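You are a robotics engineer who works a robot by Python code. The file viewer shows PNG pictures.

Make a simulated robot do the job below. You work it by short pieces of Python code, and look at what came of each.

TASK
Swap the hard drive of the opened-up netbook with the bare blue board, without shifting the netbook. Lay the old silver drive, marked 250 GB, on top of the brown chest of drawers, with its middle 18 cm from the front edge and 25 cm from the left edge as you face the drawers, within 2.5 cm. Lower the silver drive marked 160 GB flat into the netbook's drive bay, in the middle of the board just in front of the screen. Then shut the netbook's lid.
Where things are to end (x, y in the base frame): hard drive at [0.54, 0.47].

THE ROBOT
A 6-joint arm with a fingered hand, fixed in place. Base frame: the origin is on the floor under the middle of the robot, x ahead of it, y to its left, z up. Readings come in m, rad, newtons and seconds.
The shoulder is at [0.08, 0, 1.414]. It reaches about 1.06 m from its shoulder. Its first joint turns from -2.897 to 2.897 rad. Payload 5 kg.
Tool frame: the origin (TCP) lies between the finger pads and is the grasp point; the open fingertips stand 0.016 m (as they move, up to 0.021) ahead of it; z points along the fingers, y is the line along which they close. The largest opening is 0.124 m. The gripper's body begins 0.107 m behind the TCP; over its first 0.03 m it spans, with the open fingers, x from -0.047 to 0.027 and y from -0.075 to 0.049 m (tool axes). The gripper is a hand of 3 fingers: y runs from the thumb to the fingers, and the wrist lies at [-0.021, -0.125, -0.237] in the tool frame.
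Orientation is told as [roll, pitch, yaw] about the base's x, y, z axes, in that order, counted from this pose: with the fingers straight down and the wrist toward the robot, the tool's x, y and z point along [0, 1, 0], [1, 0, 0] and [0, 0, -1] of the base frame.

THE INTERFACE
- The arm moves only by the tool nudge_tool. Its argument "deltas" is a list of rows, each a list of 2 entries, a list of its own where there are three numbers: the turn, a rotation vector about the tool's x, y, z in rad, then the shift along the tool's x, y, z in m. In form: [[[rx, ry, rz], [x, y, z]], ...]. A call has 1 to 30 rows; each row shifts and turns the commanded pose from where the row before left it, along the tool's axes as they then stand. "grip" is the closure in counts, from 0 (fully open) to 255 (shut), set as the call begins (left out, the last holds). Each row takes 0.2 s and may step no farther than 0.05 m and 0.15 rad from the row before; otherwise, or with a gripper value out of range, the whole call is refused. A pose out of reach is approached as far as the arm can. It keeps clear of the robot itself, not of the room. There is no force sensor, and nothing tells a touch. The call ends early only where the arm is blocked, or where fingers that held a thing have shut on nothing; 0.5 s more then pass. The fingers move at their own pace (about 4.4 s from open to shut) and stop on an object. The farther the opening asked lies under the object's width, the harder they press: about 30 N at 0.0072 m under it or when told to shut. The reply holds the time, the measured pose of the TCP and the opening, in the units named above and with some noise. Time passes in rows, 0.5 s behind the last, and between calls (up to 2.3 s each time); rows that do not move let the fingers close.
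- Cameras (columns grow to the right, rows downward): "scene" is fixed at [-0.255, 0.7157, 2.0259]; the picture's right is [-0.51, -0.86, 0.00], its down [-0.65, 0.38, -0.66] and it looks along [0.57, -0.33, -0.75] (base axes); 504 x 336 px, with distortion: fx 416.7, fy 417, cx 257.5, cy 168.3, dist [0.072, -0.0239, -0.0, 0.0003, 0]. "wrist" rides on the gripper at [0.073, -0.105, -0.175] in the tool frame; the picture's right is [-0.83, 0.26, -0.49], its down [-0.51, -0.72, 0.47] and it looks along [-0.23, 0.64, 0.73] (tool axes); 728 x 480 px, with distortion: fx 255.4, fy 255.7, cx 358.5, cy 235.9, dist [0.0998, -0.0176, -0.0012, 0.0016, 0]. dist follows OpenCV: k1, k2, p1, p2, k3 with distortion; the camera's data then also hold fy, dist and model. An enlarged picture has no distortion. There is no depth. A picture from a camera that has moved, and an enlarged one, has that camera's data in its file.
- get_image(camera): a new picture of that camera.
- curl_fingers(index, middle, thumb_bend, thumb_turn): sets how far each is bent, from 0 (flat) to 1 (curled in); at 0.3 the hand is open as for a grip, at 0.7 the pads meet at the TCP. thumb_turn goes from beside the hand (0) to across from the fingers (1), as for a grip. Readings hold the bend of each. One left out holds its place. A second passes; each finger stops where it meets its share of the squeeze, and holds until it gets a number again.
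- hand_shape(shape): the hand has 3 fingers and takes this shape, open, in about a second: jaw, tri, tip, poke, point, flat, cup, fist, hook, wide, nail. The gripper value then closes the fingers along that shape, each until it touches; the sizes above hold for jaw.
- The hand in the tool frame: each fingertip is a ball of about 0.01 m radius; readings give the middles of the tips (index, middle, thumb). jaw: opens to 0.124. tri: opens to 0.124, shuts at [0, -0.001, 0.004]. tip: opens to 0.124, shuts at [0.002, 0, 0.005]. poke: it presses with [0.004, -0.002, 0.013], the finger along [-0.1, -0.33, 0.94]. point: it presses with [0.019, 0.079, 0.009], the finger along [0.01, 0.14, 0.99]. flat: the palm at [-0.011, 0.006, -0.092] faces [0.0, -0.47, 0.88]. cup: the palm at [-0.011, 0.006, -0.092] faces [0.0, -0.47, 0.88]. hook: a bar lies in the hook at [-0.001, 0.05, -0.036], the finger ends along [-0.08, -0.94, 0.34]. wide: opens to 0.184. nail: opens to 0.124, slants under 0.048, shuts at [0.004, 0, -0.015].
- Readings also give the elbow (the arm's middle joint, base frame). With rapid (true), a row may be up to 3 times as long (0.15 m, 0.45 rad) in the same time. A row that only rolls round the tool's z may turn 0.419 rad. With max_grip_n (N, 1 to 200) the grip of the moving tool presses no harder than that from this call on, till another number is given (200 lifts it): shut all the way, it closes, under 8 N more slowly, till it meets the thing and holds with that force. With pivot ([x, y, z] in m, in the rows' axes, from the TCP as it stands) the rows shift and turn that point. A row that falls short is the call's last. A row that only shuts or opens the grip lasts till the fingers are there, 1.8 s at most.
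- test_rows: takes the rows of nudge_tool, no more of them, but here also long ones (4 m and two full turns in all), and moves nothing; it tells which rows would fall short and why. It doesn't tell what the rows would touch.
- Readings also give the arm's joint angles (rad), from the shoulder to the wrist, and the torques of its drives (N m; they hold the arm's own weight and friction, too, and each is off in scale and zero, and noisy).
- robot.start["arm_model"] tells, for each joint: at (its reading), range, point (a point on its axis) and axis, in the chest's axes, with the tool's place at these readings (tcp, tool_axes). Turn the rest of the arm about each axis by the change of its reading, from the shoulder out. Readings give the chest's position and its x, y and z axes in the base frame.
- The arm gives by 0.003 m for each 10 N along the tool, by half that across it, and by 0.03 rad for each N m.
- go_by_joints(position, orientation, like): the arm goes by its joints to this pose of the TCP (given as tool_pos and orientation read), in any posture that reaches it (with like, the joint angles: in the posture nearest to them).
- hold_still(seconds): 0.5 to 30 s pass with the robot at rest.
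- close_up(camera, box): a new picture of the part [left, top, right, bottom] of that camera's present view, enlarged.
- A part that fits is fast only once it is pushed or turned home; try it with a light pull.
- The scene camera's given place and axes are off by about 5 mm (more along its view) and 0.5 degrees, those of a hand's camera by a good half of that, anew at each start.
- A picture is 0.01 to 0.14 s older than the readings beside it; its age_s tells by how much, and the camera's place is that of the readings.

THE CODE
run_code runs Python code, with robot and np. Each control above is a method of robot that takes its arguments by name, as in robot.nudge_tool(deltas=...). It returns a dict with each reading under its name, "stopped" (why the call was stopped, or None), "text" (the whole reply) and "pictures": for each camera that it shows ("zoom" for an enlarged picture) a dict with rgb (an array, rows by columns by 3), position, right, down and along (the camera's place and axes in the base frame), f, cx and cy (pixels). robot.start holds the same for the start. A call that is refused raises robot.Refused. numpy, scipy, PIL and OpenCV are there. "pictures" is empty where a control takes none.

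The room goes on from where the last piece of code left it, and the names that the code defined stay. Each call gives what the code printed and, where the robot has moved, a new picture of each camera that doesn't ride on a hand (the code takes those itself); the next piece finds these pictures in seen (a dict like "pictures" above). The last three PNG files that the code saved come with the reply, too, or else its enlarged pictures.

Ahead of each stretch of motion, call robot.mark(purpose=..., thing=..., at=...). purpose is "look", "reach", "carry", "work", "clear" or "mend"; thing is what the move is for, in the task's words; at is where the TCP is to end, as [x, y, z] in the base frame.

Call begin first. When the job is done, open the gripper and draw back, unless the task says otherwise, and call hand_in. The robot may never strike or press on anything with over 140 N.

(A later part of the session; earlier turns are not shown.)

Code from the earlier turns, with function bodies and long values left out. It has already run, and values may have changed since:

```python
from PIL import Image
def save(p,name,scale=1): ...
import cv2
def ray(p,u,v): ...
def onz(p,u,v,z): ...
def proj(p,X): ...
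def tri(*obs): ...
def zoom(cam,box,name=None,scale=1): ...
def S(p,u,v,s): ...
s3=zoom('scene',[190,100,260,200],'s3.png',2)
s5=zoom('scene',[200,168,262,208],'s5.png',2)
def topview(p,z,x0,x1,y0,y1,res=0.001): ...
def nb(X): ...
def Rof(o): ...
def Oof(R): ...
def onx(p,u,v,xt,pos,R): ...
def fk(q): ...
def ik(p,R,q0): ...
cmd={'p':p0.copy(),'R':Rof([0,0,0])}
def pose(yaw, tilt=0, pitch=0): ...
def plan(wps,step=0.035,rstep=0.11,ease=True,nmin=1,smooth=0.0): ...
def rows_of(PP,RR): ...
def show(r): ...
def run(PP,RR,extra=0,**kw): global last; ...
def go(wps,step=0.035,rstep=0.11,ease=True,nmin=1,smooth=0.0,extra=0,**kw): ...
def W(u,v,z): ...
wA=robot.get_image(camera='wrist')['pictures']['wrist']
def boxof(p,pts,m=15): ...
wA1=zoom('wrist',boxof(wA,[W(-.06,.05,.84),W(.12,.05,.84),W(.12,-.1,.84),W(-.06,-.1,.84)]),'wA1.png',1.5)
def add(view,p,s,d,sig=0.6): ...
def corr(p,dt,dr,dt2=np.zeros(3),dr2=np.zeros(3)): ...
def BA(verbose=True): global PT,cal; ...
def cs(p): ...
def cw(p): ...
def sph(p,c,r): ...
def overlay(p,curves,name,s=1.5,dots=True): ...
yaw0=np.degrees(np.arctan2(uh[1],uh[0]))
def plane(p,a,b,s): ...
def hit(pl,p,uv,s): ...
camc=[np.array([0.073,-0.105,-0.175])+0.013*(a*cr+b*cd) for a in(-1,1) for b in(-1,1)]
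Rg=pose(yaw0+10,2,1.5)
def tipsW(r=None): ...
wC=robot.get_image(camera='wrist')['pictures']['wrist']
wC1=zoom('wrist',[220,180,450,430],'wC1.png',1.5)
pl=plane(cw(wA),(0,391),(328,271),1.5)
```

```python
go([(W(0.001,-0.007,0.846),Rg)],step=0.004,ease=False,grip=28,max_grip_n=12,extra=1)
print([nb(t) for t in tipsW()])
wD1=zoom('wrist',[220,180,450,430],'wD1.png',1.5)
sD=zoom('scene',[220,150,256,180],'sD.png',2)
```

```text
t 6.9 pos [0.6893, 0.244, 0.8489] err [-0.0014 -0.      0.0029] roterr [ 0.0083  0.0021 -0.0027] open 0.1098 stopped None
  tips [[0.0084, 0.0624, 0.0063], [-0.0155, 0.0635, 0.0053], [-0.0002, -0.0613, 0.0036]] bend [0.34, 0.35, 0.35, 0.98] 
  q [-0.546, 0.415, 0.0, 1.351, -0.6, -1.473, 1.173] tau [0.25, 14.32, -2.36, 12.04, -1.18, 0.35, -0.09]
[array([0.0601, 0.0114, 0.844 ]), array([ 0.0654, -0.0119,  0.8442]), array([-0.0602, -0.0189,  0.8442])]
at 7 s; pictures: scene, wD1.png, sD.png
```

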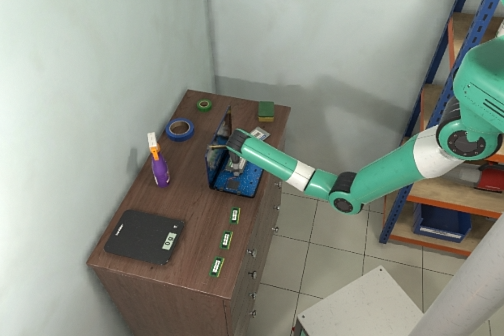

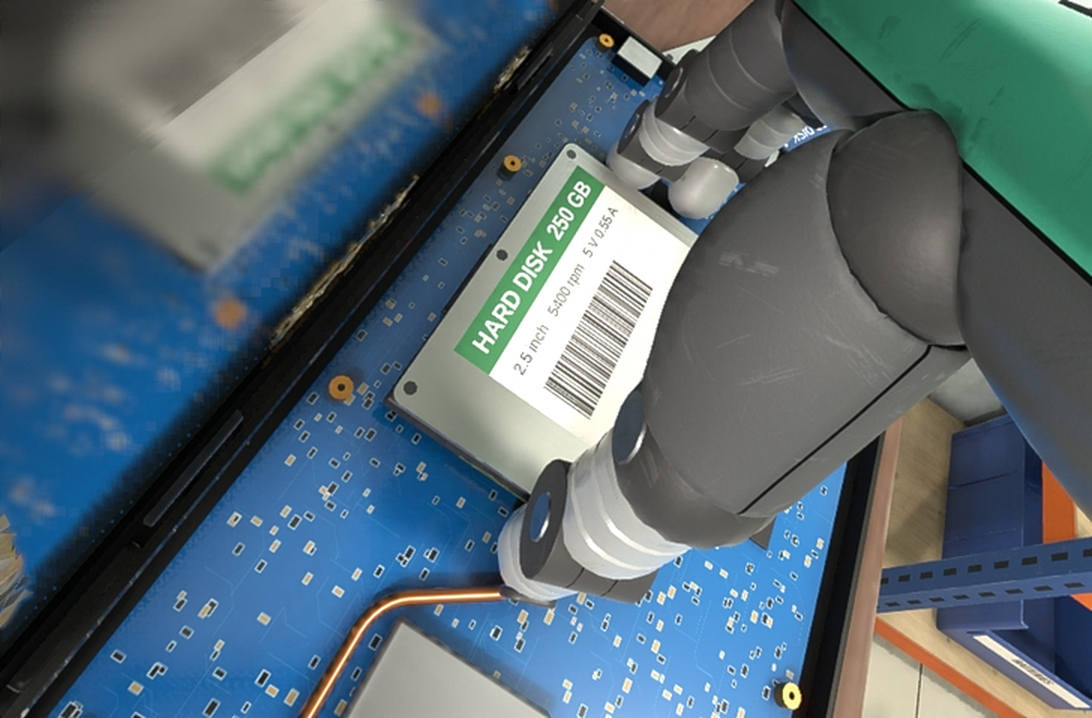

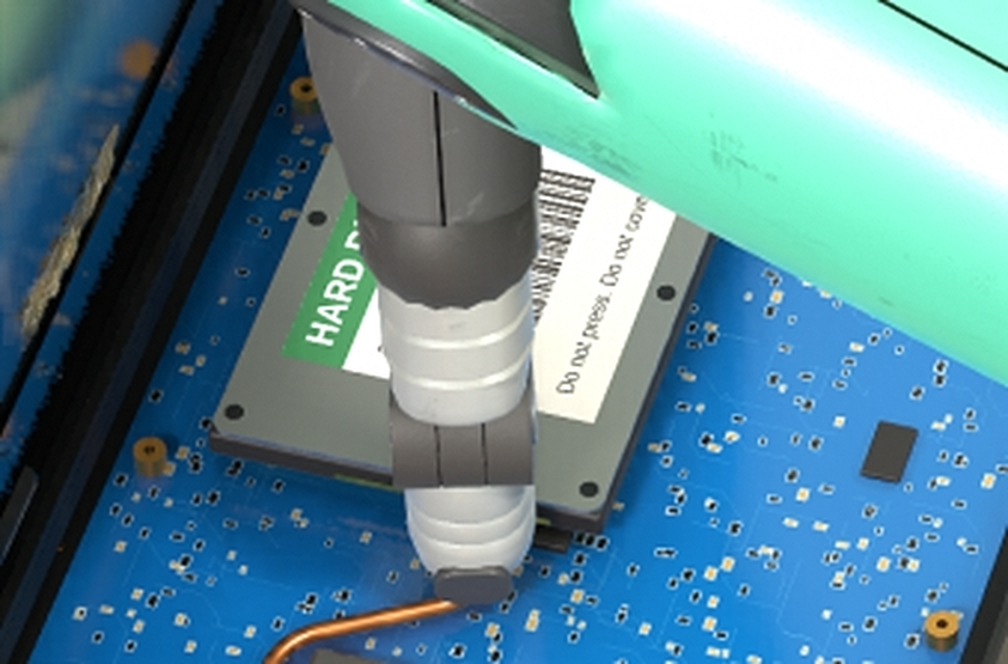

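```python
go([(W(0.001,-0.007,0.847),Rg)],step=0.004,ease=False,grip=255,max_grip_n=12,extra=3)
print([nb(t) for t in tipsW()]);print(last['text'])
wD1=zoom('wrist',[220,180,450,430],'wD1.png',1.5)
sD=zoom('scene',[220,150,256,180],'sD.png',2)
```

```text
t 8.6 pos [0.6909, 0.2441, 0.8497] err [0.0002 0.0001 0.0027] roterr [ 0.0032  0.0011 -0.0019] open 0.0975 stopped None
  tips [[0.0085, 0.0594, 0.0054], [-0.0152, 0.0563, 0.0053], [-0.0002, -0.059, 0.0039]] bend [0.38, 0.4, 0.39, 0.99] 
  q [-0.548, 0.415, 0.0, 1.353, -0.604, -1.473, 1.173] tau [1.3, 13.98, -1.32, 11.49, -1.56, 0.4, -0.06]
[array([0.0582, 0.0122, 0.846 ]), array([ 0.0593, -0.0117,  0.8452]), array([-0.0569, -0.0171,  0.8444])]
time_s: 8.6
tool_pos: [0.6909, 0.2441, 0.8497]
orientation: [0.036, -0.023, -0.644]
opening: 0.0975
shape: jaw
bend: [0.38, 0.4, 0.39, 0.99]
fingertips: [[0.0085, 0.0594, 0.0054], [-0.0152, 0.0563, 0.0053], [-0.0002, -0.059, 0.0039]]
joint angles: [-0.548, 0.415, 0.0, 1.353, -0.604, -1.473, 1.173]
joint torques: [1.3, 13.98, -1.32, 11.49, -1.56, 0.4, -0.06]
elbow: [0.2514, 0.1064, 1.0514]
joints allow a turn about the tool's z of: [1.222, -2.793]
chest position: [-0.0015, -0.0002, 1.4133]
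chest axes: [[1.0, 0.0, 0.0001], [0.0, 1.0, 0.0], [-0.0001, 0.0, 1.0]]
at 9 s; pictures: scene, wD1.png, sD.png
```

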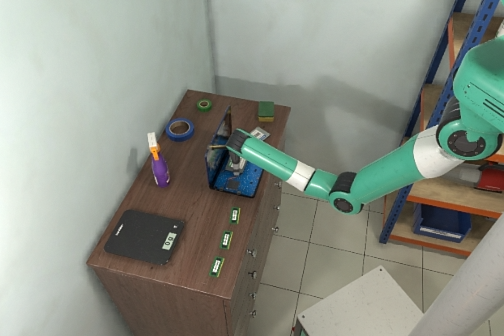

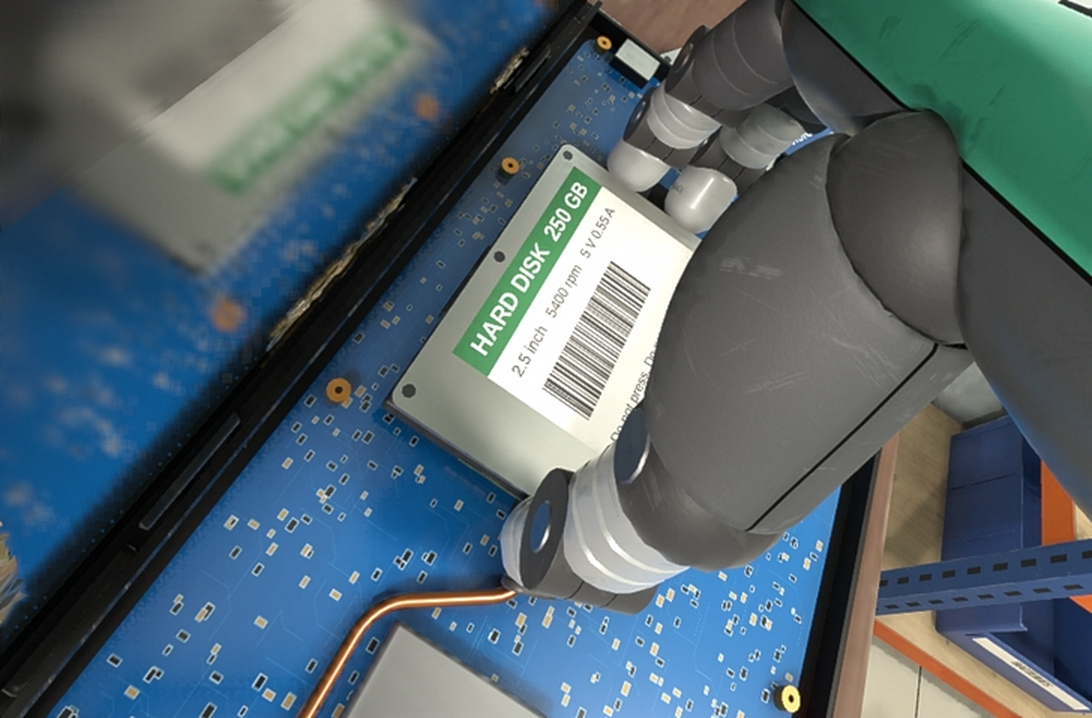

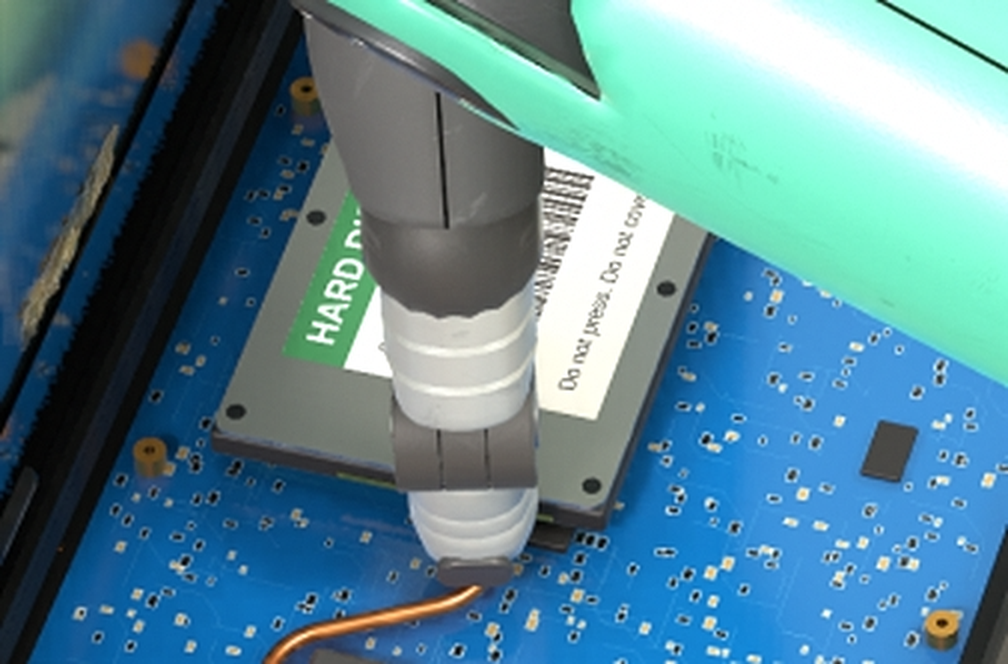

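```python
robot.mark(purpose='carry',thing='old silver drive marked 250 GB',at=[0.537,0.465,0.836])
go([(W(0.001,-0.008,0.86),Rg),(W(-0.002,-0.013,0.882),Rg)],step=0.011)
print([nb(t) for t in tipsW()])
wE1=zoom('wrist',[220,180,450,430],'wE1.png',1.5)
sE=zoom('scene',[195,130,275,200],'sE.png',2)
```

```text
t 9.6 pos [0.6855, 0.2428, 0.8746] err [ 0.0013  0.0007 -0.0074] roterr [-0.0017  0.0052 -0.0031] open 0.0862 stopped stopped in row 4: the held thing left the tool; the commanded pose is now the measured one
  tips [[0.0081, 0.056, 0.0049], [-0.0157, 0.0521, 0.0049], [-0.0001, -0.052, 0.0043]] bend [0.4, 0.43, 0.43, 0.99] 
  q [-0.552, 0.408, 0.0, 1.431, -0.606, -1.531, 1.136] tau [0.14, 15.35, -1.63, 13.12, -1.77, 0.5, -0.11]
[array([0.0522, 0.0064, 0.8716]), array([ 0.0525, -0.0177,  0.8705]), array([-0.0527, -0.0207,  0.8688])]
at 10 s; pictures: scene, wE1.png, sE.png
```

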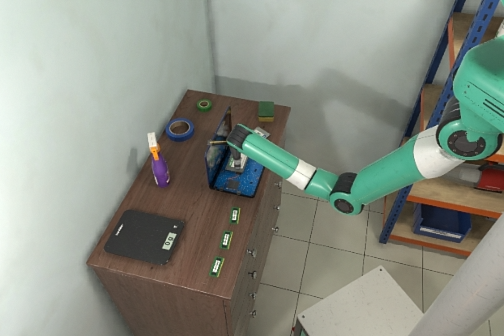

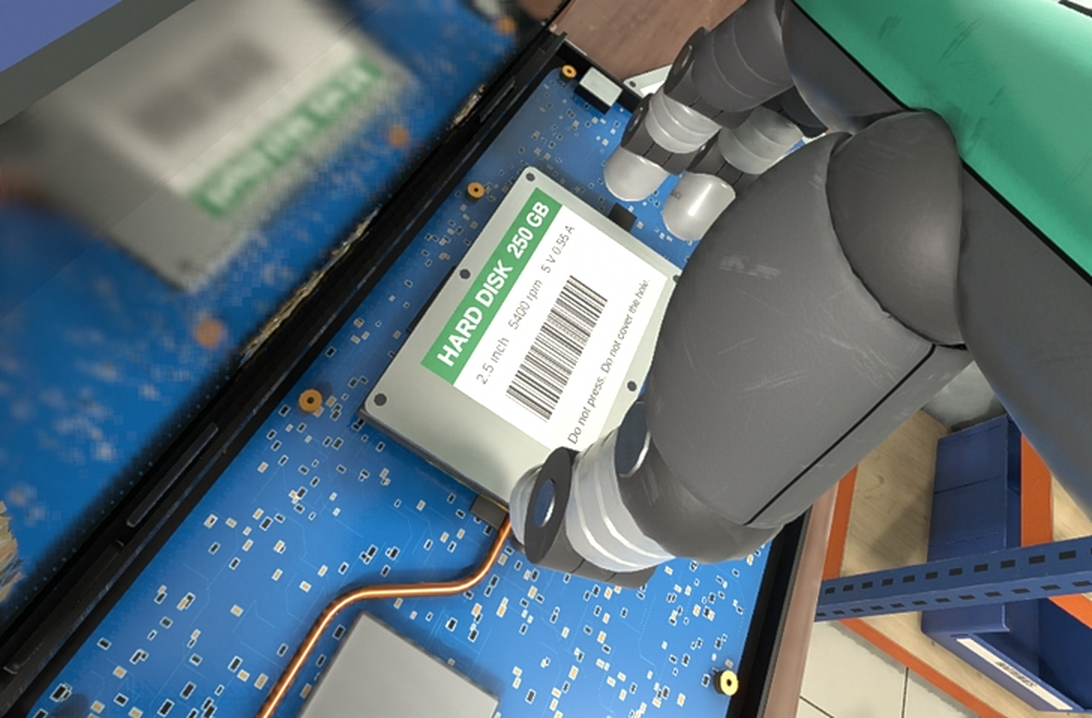

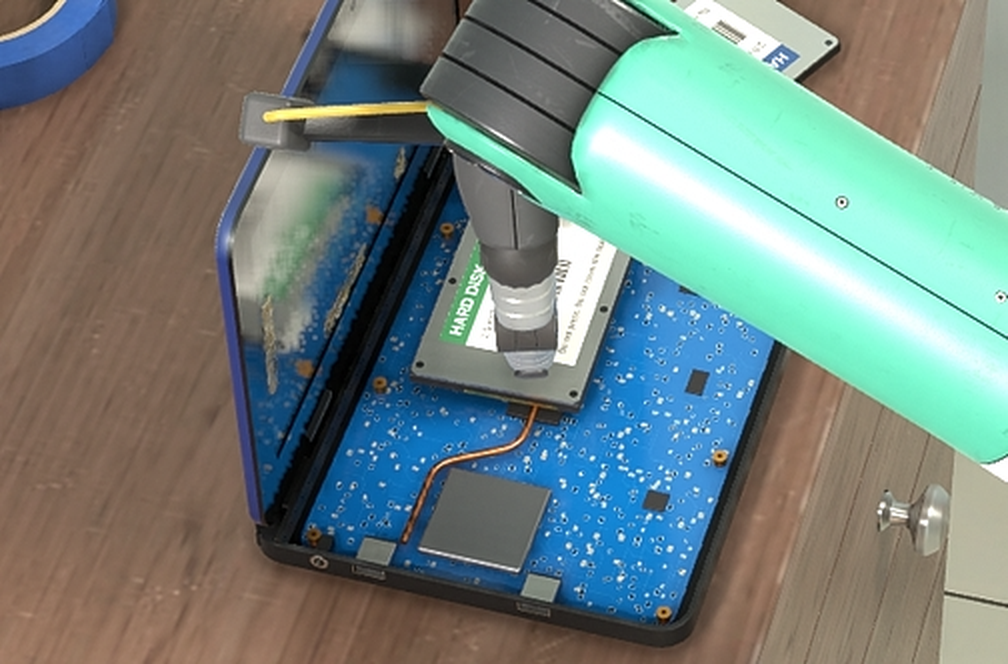

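```python
cmd['p']=np.array(last['tool_pos']);cmd['R']=Rof(last['orientation'])
rE=last
sE2=zoom('scene',[220,145,256,180],'sE2.png',2)
wE=robot.get_image(camera='wrist')['pictures']['wrist']
g1=zoom('wrist',[340,195,440,275],'g1.png',1.5);g2=zoom('wrist',[300,300,410,400],'g2.png',1.5)
# size of the drive from the top plate's edges
for a,b in [((219,411),(360,583)),((562,191),(680,324))]: print(nb(onz(*S(cw(wA1),*a,1.5),0.8408 if a[0]<300 else 0.8428)),nb(onz(*S(cw(wA1),*b,1.5),0.8408 if a[0]<300 else 0.8428)))
```

```text
[-0.0477  0.0339  0.8408] [-0.0486 -0.0315  0.8408]
[0.05   0.0321 0.8428] [ 0.0497 -0.0339  0.8428]
at 12 s; pictures: sE2.png, g1.png, g2.png
```

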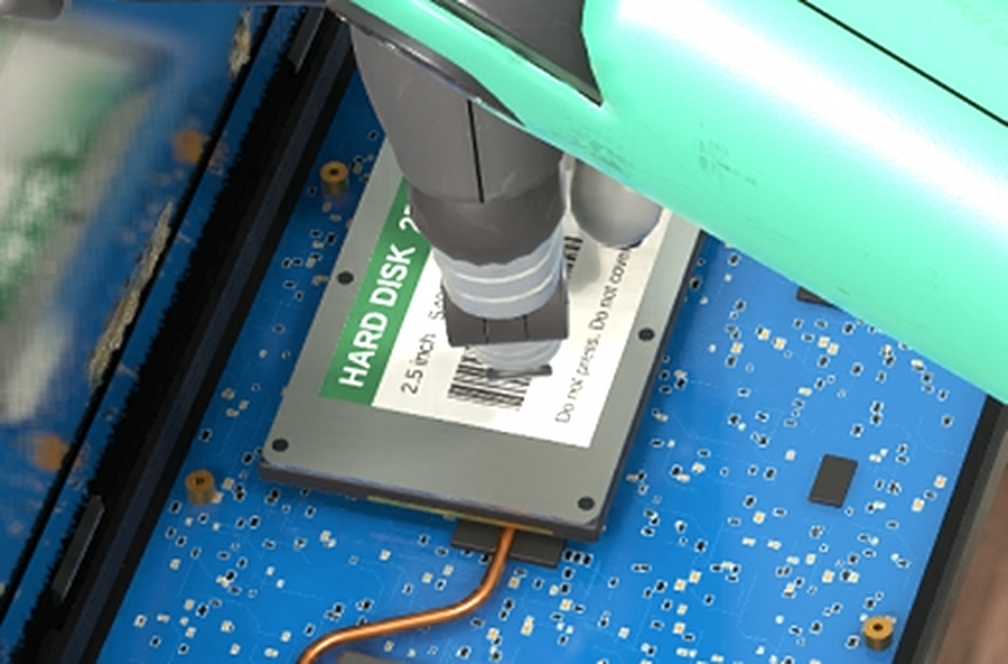

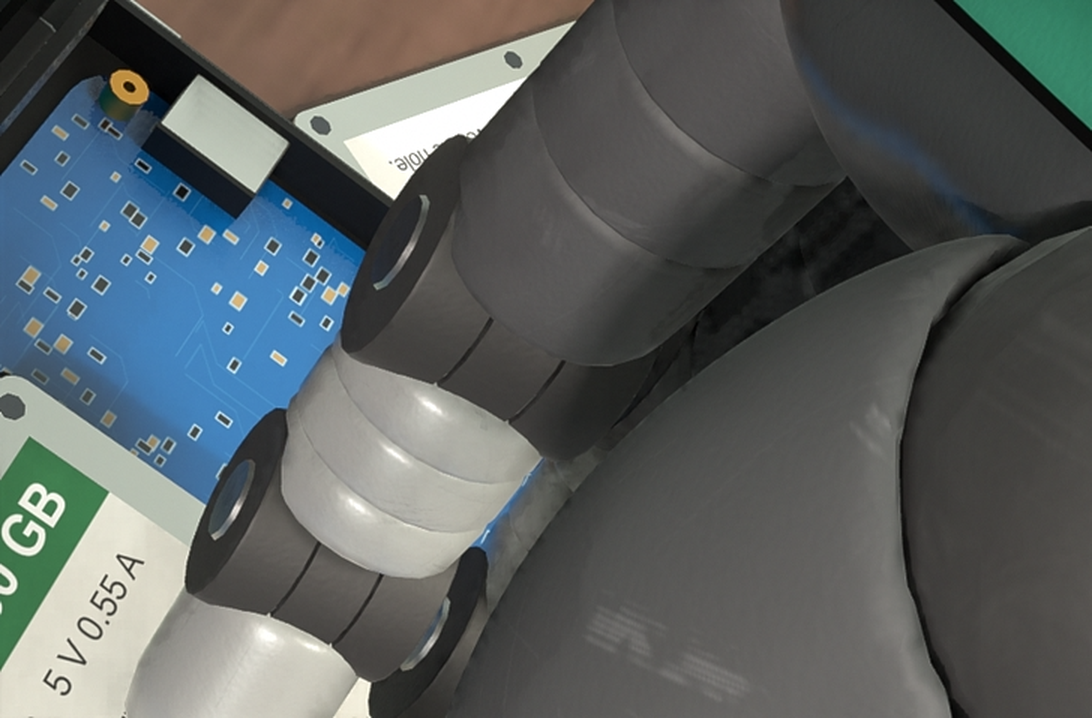

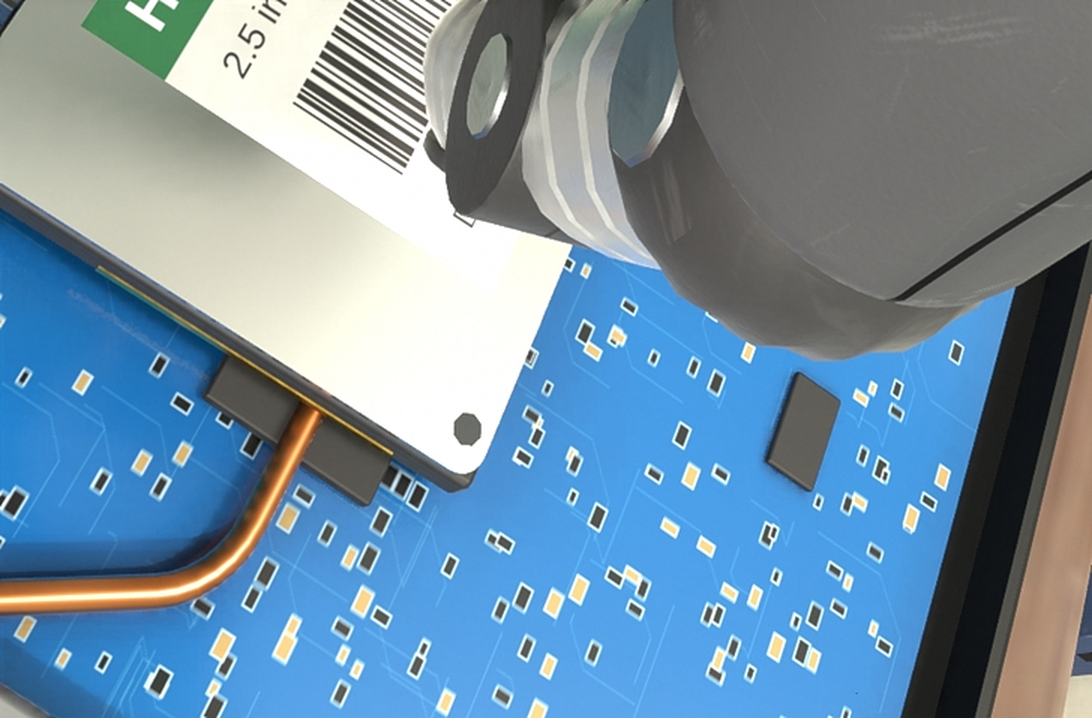

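```python
pD=np.array([0.6909, 0.2441, 0.8497]);RD=Rof([0.036,-0.023,-0.644]);tD=[pD+RD@np.array(t) for t in [[0.0085, 0.0594, 0.0054], [-0.0152, 0.0563, 0.0053], [-0.0002, -0.059, 0.0039]]]
print('BM',nb(tri(S(cw(wD1),499,257,1.5),S(cs(sD),316,218,2))[0]),'BL',nb(tri(S(cw(wD1),408,390,1.5),S(cs(sD),236,412,2))[0]))
G={'BR':onz(*S(cw(wD1),568,155,1.5),0.8426),'BL':onz(*S(cw(wD1),408,390,1.5),0.8408),'BLs':onz(*S(cs(sD),236,412,2),0.8408),'FL':onz(*S(cs(sD),592,486,2),0.8411),'FM':onz(*S(cs(sD),667,289,2),0.8418),'BM':onz(*S(cs(sD),316,218,2),0.8416)}
for k in G: print(k,nb(G[k]))
print([nb(t) for t in tD])
now={'BL':((280,445),.8408),'FL':((586,504),.8411),'BM':((345,277),.8416),'FM':((646,334),.8418)}
for k,(uv,z) in now.items(): print('now',k,nb(onz(*S(cs(sE2),*uv,2),z)))
overlay(cw(wD1),[sph(cw(wD1),t,r) for t,r in zip(tD,(.0092,.0092,.0108))],'o1.png',2)
# thickness of the drive at its near corner
X=onz(*S(cs(sE2),600,521,2),0.8405)
for dz in (0,.005,.007,.009): print(dz,(proj(cs(sE2),X-[0,0,dz])+.5)*2)
sF=zoom('scene',[226,162,244,176],'sF.png',2)
gF=zoom('wrist',[320,230,420,330],'gF.png',1.5)
```

```text
BM [0.0021 0.0318 0.8389] BL [-0.0433  0.0306  0.8381]
BR [0.0456 0.0331 0.8426]
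BL [-0.0445  0.0309  0.8408]
BLs [-0.0452  0.0295  0.8408]
FL [-0.0436 -0.0335  0.8411]
FM [ 0.0017 -0.0323  0.8418]
BM [-0.0001  0.0309  0.8416]
[array([0.0582, 0.0122, 0.846 ]), array([ 0.0593, -0.0117,  0.8452]), array([-0.0569, -0.0171,  0.8444])]
now BL [-0.0441  0.0287  0.8408]
now FL [-0.0414 -0.0342  0.8411]
now BM [0.0013 0.0309 0.8416]
now FM [ 0.004  -0.032   0.8418]
0 [[600.5 521.5]]
0.005 [[601.1225 537.8665]]
0.007 [[601.3707 544.3908]]
0.009 [[601.6183 550.9025]]
at 12 s; pictures: o1.png, sF.png, gF.png
```

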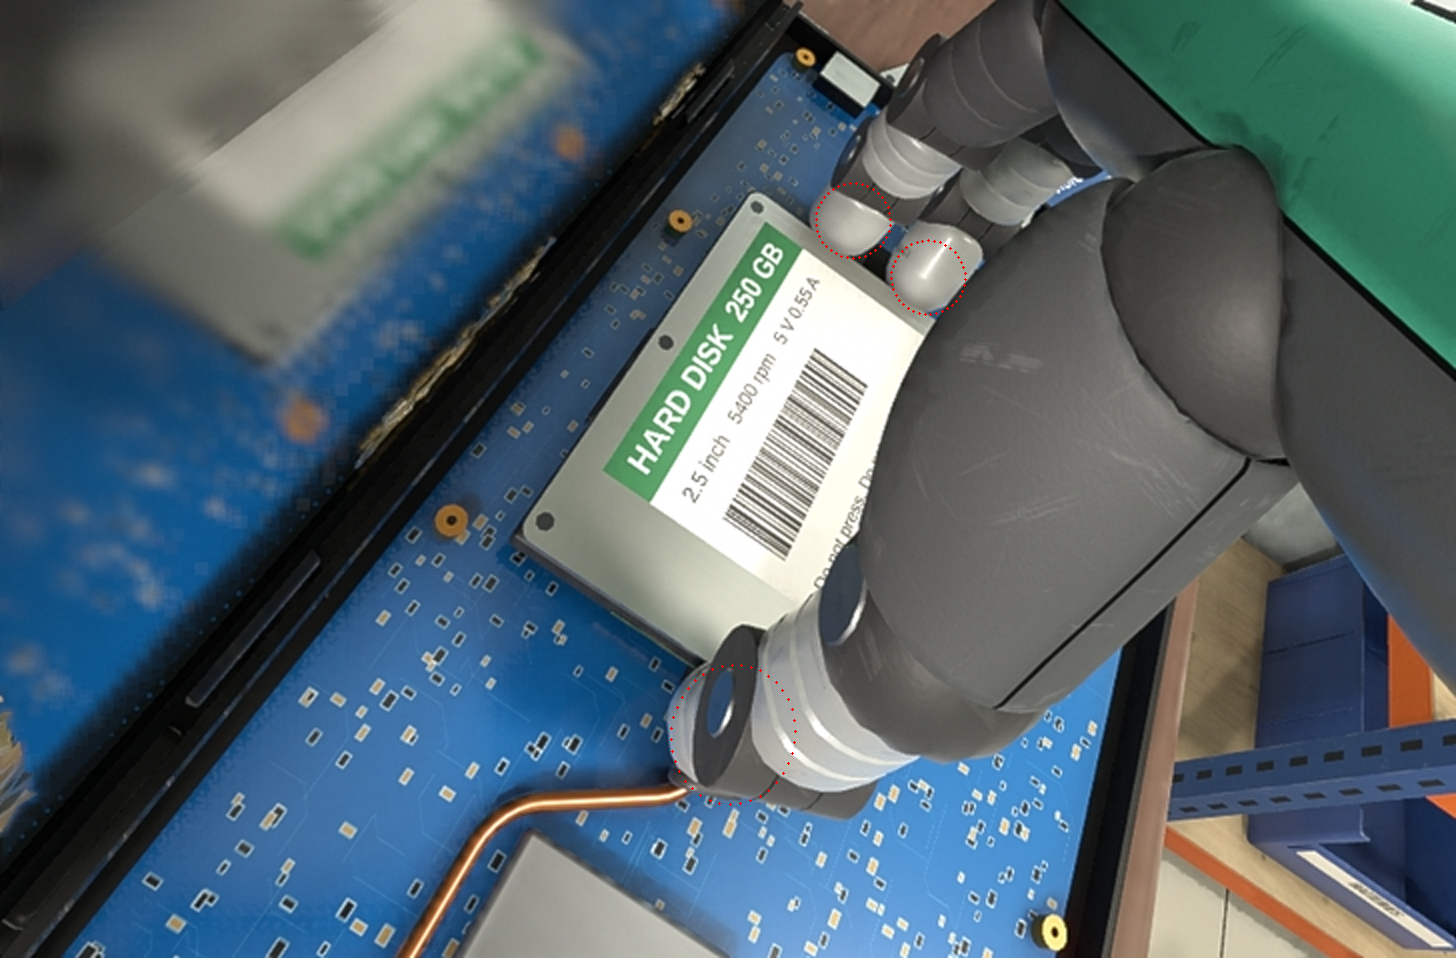

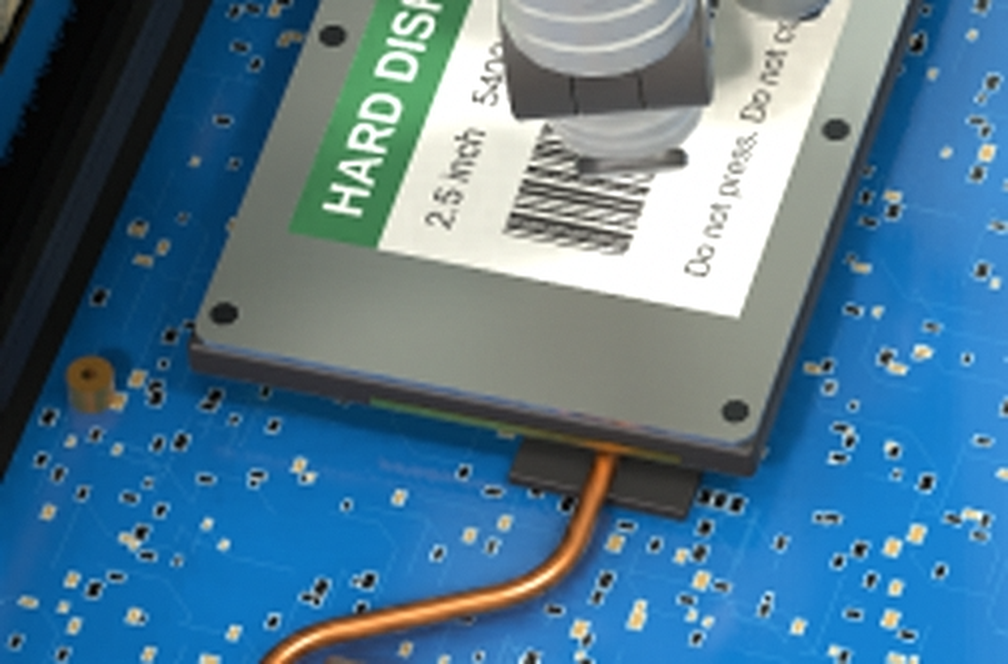

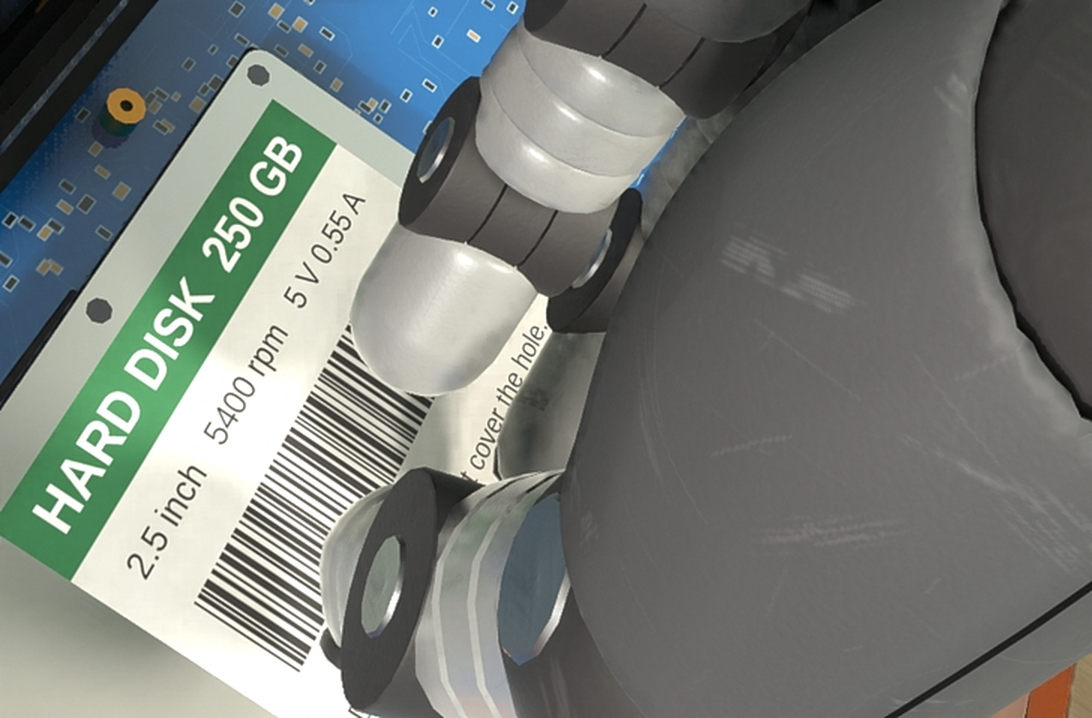

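```python
robot.mark(purpose='mend',thing='old silver drive marked 250 GB',at=[0.696,0.247,0.847])
last=robot.hand_shape(shape='tip');show(last)
print([nb(t) for t in tipsW()])
wF1=zoom('wrist',[220,180,450,430],'wF1.png',1.5)
```

```text
t 13.3 pos [0.6855, 0.2428, 0.8744] err [ 0.      0.     -0.0002] roterr [ 0.002  -0.005   0.0011] open 0.1116 stopped None
  tips [[0.0012, 0.0674, 0.0033], [-0.0137, -0.0056, -0.0529], [0.0002, -0.0687, 0.0027]] bend [0.33, 0.91, 0.34, 0.98] 
  q [-0.552, 0.41, 0.0, 1.428, -0.606, -1.532, 1.136] tau [0.93, 15.64, -2.26, 13.85, -1.67, 0.54, -0.06]
[array([0.0646, 0.0015, 0.8729]), array([-0.0057, -0.0281,  0.9266]), array([-0.0692, -0.0233,  0.8699])]
at 13 s; pictures: scene, wF1.png
```

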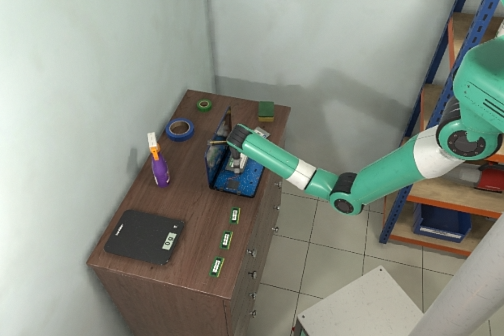

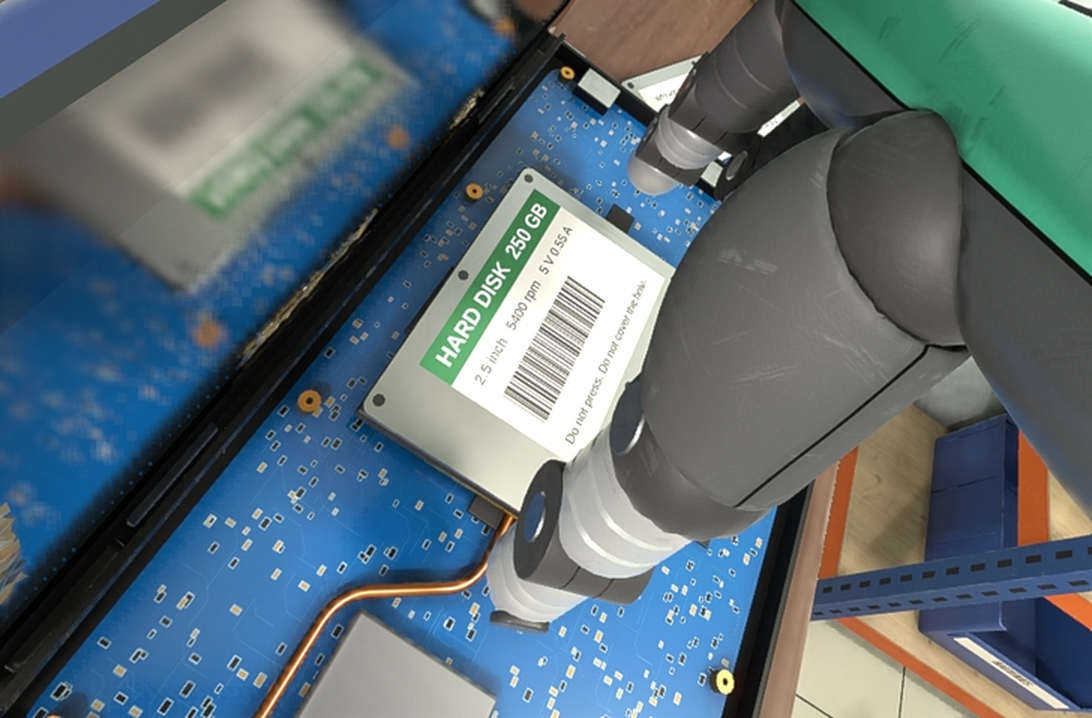

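```python
Rg=pose(yaw0+2.2,7,1.0)
print([nb(W(0.003,-0.0015,0.847)+Rg@c) for c in camc])
go([(W(0.003,-0.0015,0.862),Rg),(W(0.003,-0.0015,0.8475),Rg)],step=0.008,rstep=0.08,grip=14,extra=1)
print([nb(t) for t in tipsW()])
wD1=zoom('wrist',[220,180,450,430],'wD1.png',1.5)
sD=zoom('scene',[220,150,256,180],'sD.png',2)
```

```text
[array([-0.1016,  0.0632,  1.0297]), array([-0.1197,  0.0509,  1.0156]), array([-0.0942,  0.0405,  1.0398]), array([-0.1122,  0.0281,  1.0258])]
t 17.0 pos [0.6964, 0.2461, 0.847] err [ 0.0004 -0.0002 -0.0005] roterr [-0.0004 -0.0041 -0.0024] open 0.1103 stopped None
  tips [[0.0, 0.0673, 0.0037], [-0.0136, -0.0039, -0.0569], [0.0002, -0.0687, 0.0027]] bend [0.33, 0.93, 0.34, 0.97] 
  q [-0.552, 0.422, 0.0, 1.33, -0.616, -1.478, 1.342] tau [1.28, 15.71, -1.91, 13.38, -1.5, 0.37, -0.17]
[array([0.0707, 0.0016, 0.8445]), array([-0.0007, -0.0218,  0.9018]), array([-0.0652, -0.0035,  0.8431])]
at 18 s; pictures: scene, wD1.png, sD.png
```

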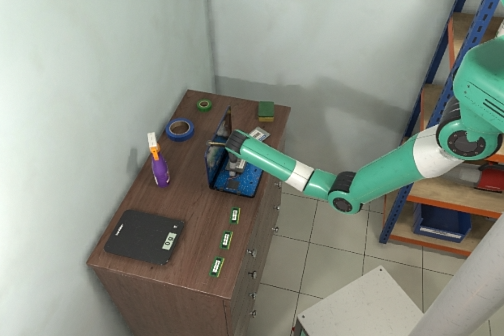

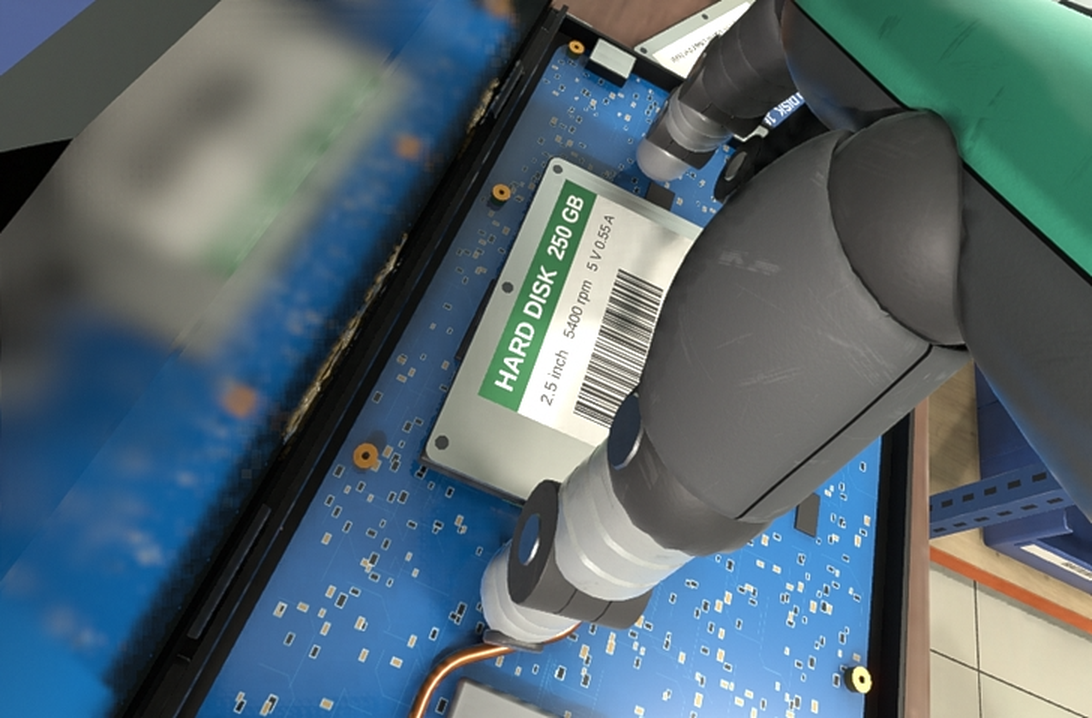

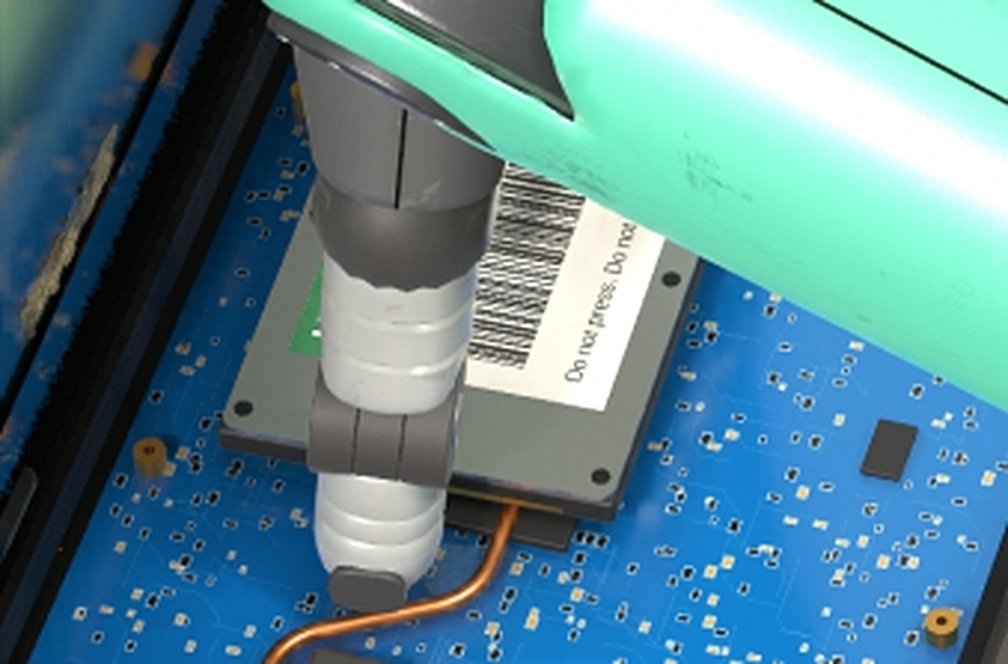

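```python
go([(W(0.003,-0.001,0.845),Rg)],step=0.004,ease=False)
print([nb(t) for t in tipsW()])
```

```text
t 19.0 pos [0.6959, 0.245, 0.8462] err [-0.0005 -0.0017  0.0012] roterr [ 0.0057 -0.0021 -0.0027] open 0.1113 stopped None
  tips [[0.0, 0.0673, 0.0037], [-0.0136, -0.0039, -0.0569], [0.0003, -0.0701, 0.0033]] bend [0.33, 0.93, 0.33, 0.98] 
  q [-0.55, 0.424, 0.0, 1.326, -0.611, -1.475, 1.342] tau [0.93, 14.57, -1.89, 12.29, -1.26, 0.37, -0.12]
[array([0.0711, 0.0006, 0.8433]), array([ 0.0001, -0.023 ,  0.901 ]), array([-0.0662, -0.0046,  0.8421])]
at 19 s; pictures: scene
```

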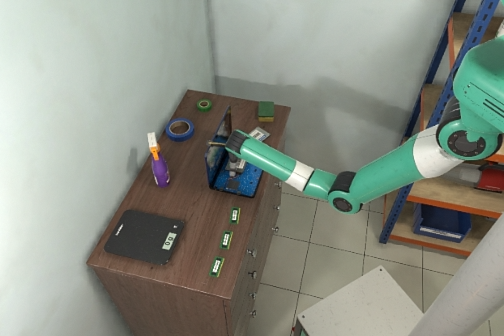

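```python
last=robot.nudge_tool(deltas=[[[0,0,0],[0,0,0]]],grip=255,max_grip_n=8);show(last)
print([nb(t) for t in tipsW()])
wD1=zoom('wrist',[220,180,450,430],'wD1.png',1.5)
sD=zoom('scene',[220,150,256,180],'sD.png',2)
```

```text
t 20.7 pos [0.6967, 0.2465, 0.8481] err [ 0.0003 -0.0002  0.0031] roterr [ 0.0114 -0.0012  0.    ] open 0.0933 stopped None
  tips [[0.0, 0.0512, 0.0049], [-0.0134, -0.0048, -0.0638], [0.0002, -0.064, 0.0026]] bend [0.43, 0.97, 0.37, 0.98] 
  q [-0.548, 0.426, 0.0, 1.328, -0.604, -1.48, 1.339] tau [1.53, 14.27, -1.59, 10.88, -1.52, 0.21, -0.14]
[array([0.0545, 0.0016, 0.8435]), array([-0.001 , -0.0221,  0.9098]), array([-0.0606, -0.0028,  0.8452])]
at 21 s; pictures: scene, wD1.png, sD.png
```

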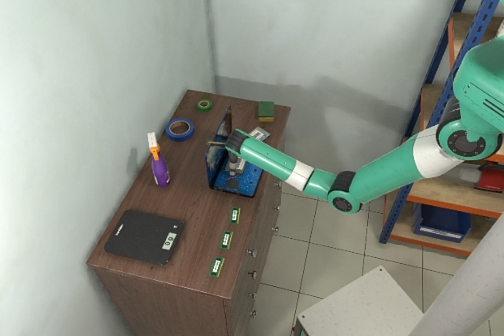

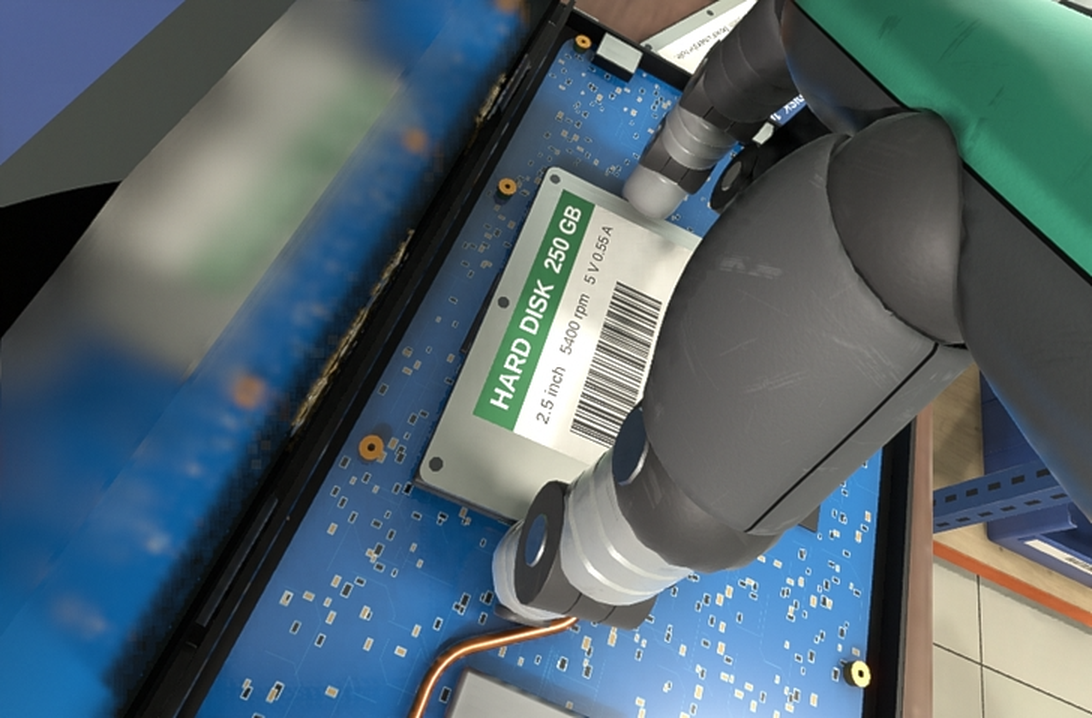

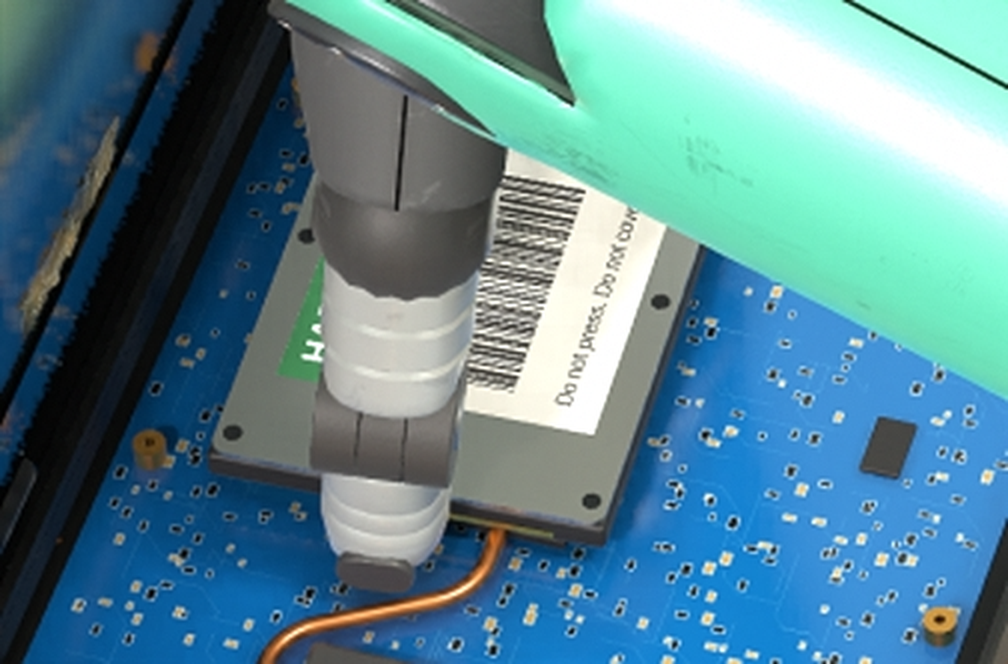

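```python
def diffview(p_old,box,name):
    p=zoom('scene',box);a=cv2.cvtColor(p_old['rgb'],cv2.COLOR_RGB2GRAY);b=cv2.cvtColor(p['rgb'],cv2.COLOR_RGB2GRAY)
    Image.fromarray(np.stack([a,b,b],2)).resize((1008,664),Image.LANCZOS).save(name);return p
def track(pa,pb,uv,s=2,h=9,m=25):
    u,v=[int(round((c+.5)/s-.5)) for c in uv]
    A=cv2.copyMakeBorder(pa['rgb'],60,60,60,60,cv2.BORDER_REPLICATE);B=cv2.copyMakeBorder(pb['rgb'],60,60,60,60,cv2.BORDER_REPLICATE);U,V=u+60,v+60
    T=cv2.resize(A[V-h:V+h+1,U-h:U+h+1],None,fx=4,fy=4,interpolation=cv2.INTER_CUBIC);I=cv2.resize(B[V-h-m:V+h+m+1,U-h-m:U+h+m+1],None,fx=4,fy=4,interpolation=cv2.INTER_CUBIC)
    _,mx,_,loc=cv2.minMaxLoc(cv2.matchTemplate(I,T,cv2.TM_CCOEFF_NORMED));return (u,v),(u+loc[0]/4-m,v+loc[1]/4-m),mx
def moved(pa,pb,d):
    for k,(uv,z) in d.items():
        a,b,mx=track(pa,pb,uv);print(k,'shift mm (u,v)',np.round((nb(onz(cs(pb),*b,z))-nb(onz(cs(pa),*a,z)))[:2]*1000,1),'match',round(mx,2))
Lf={'sBL':((242,305),.832),'sFL':((842,439),.832),'sB3':((356,46),.833),'sF3':((938,172),.833),'jack':((250,352),.828)}
p=diffview(s5,[200,168,262,208],'d5.png');moved(s5,p,Lf)
p=diffview(s3,[190,100,260,200],'d3.png')
save(robot.get_image(camera='wrist')['pictures']['wrist'],'w.png',1.5)
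```

```text
sBL shift mm (u,v) [1.6 1. ] match 0.95
sFL shift mm (u,v) [0.2 0.7] match 0.99
sB3 shift mm (u,v) [1.7 0.6] match 0.95
sF3 shift mm (u,v) [0.3 0.5] match 0.99
jack shift mm (u,v) [1.5 1. ] match 0.93
at 21 s; pictures: d5.png, d3.png, w.png
```

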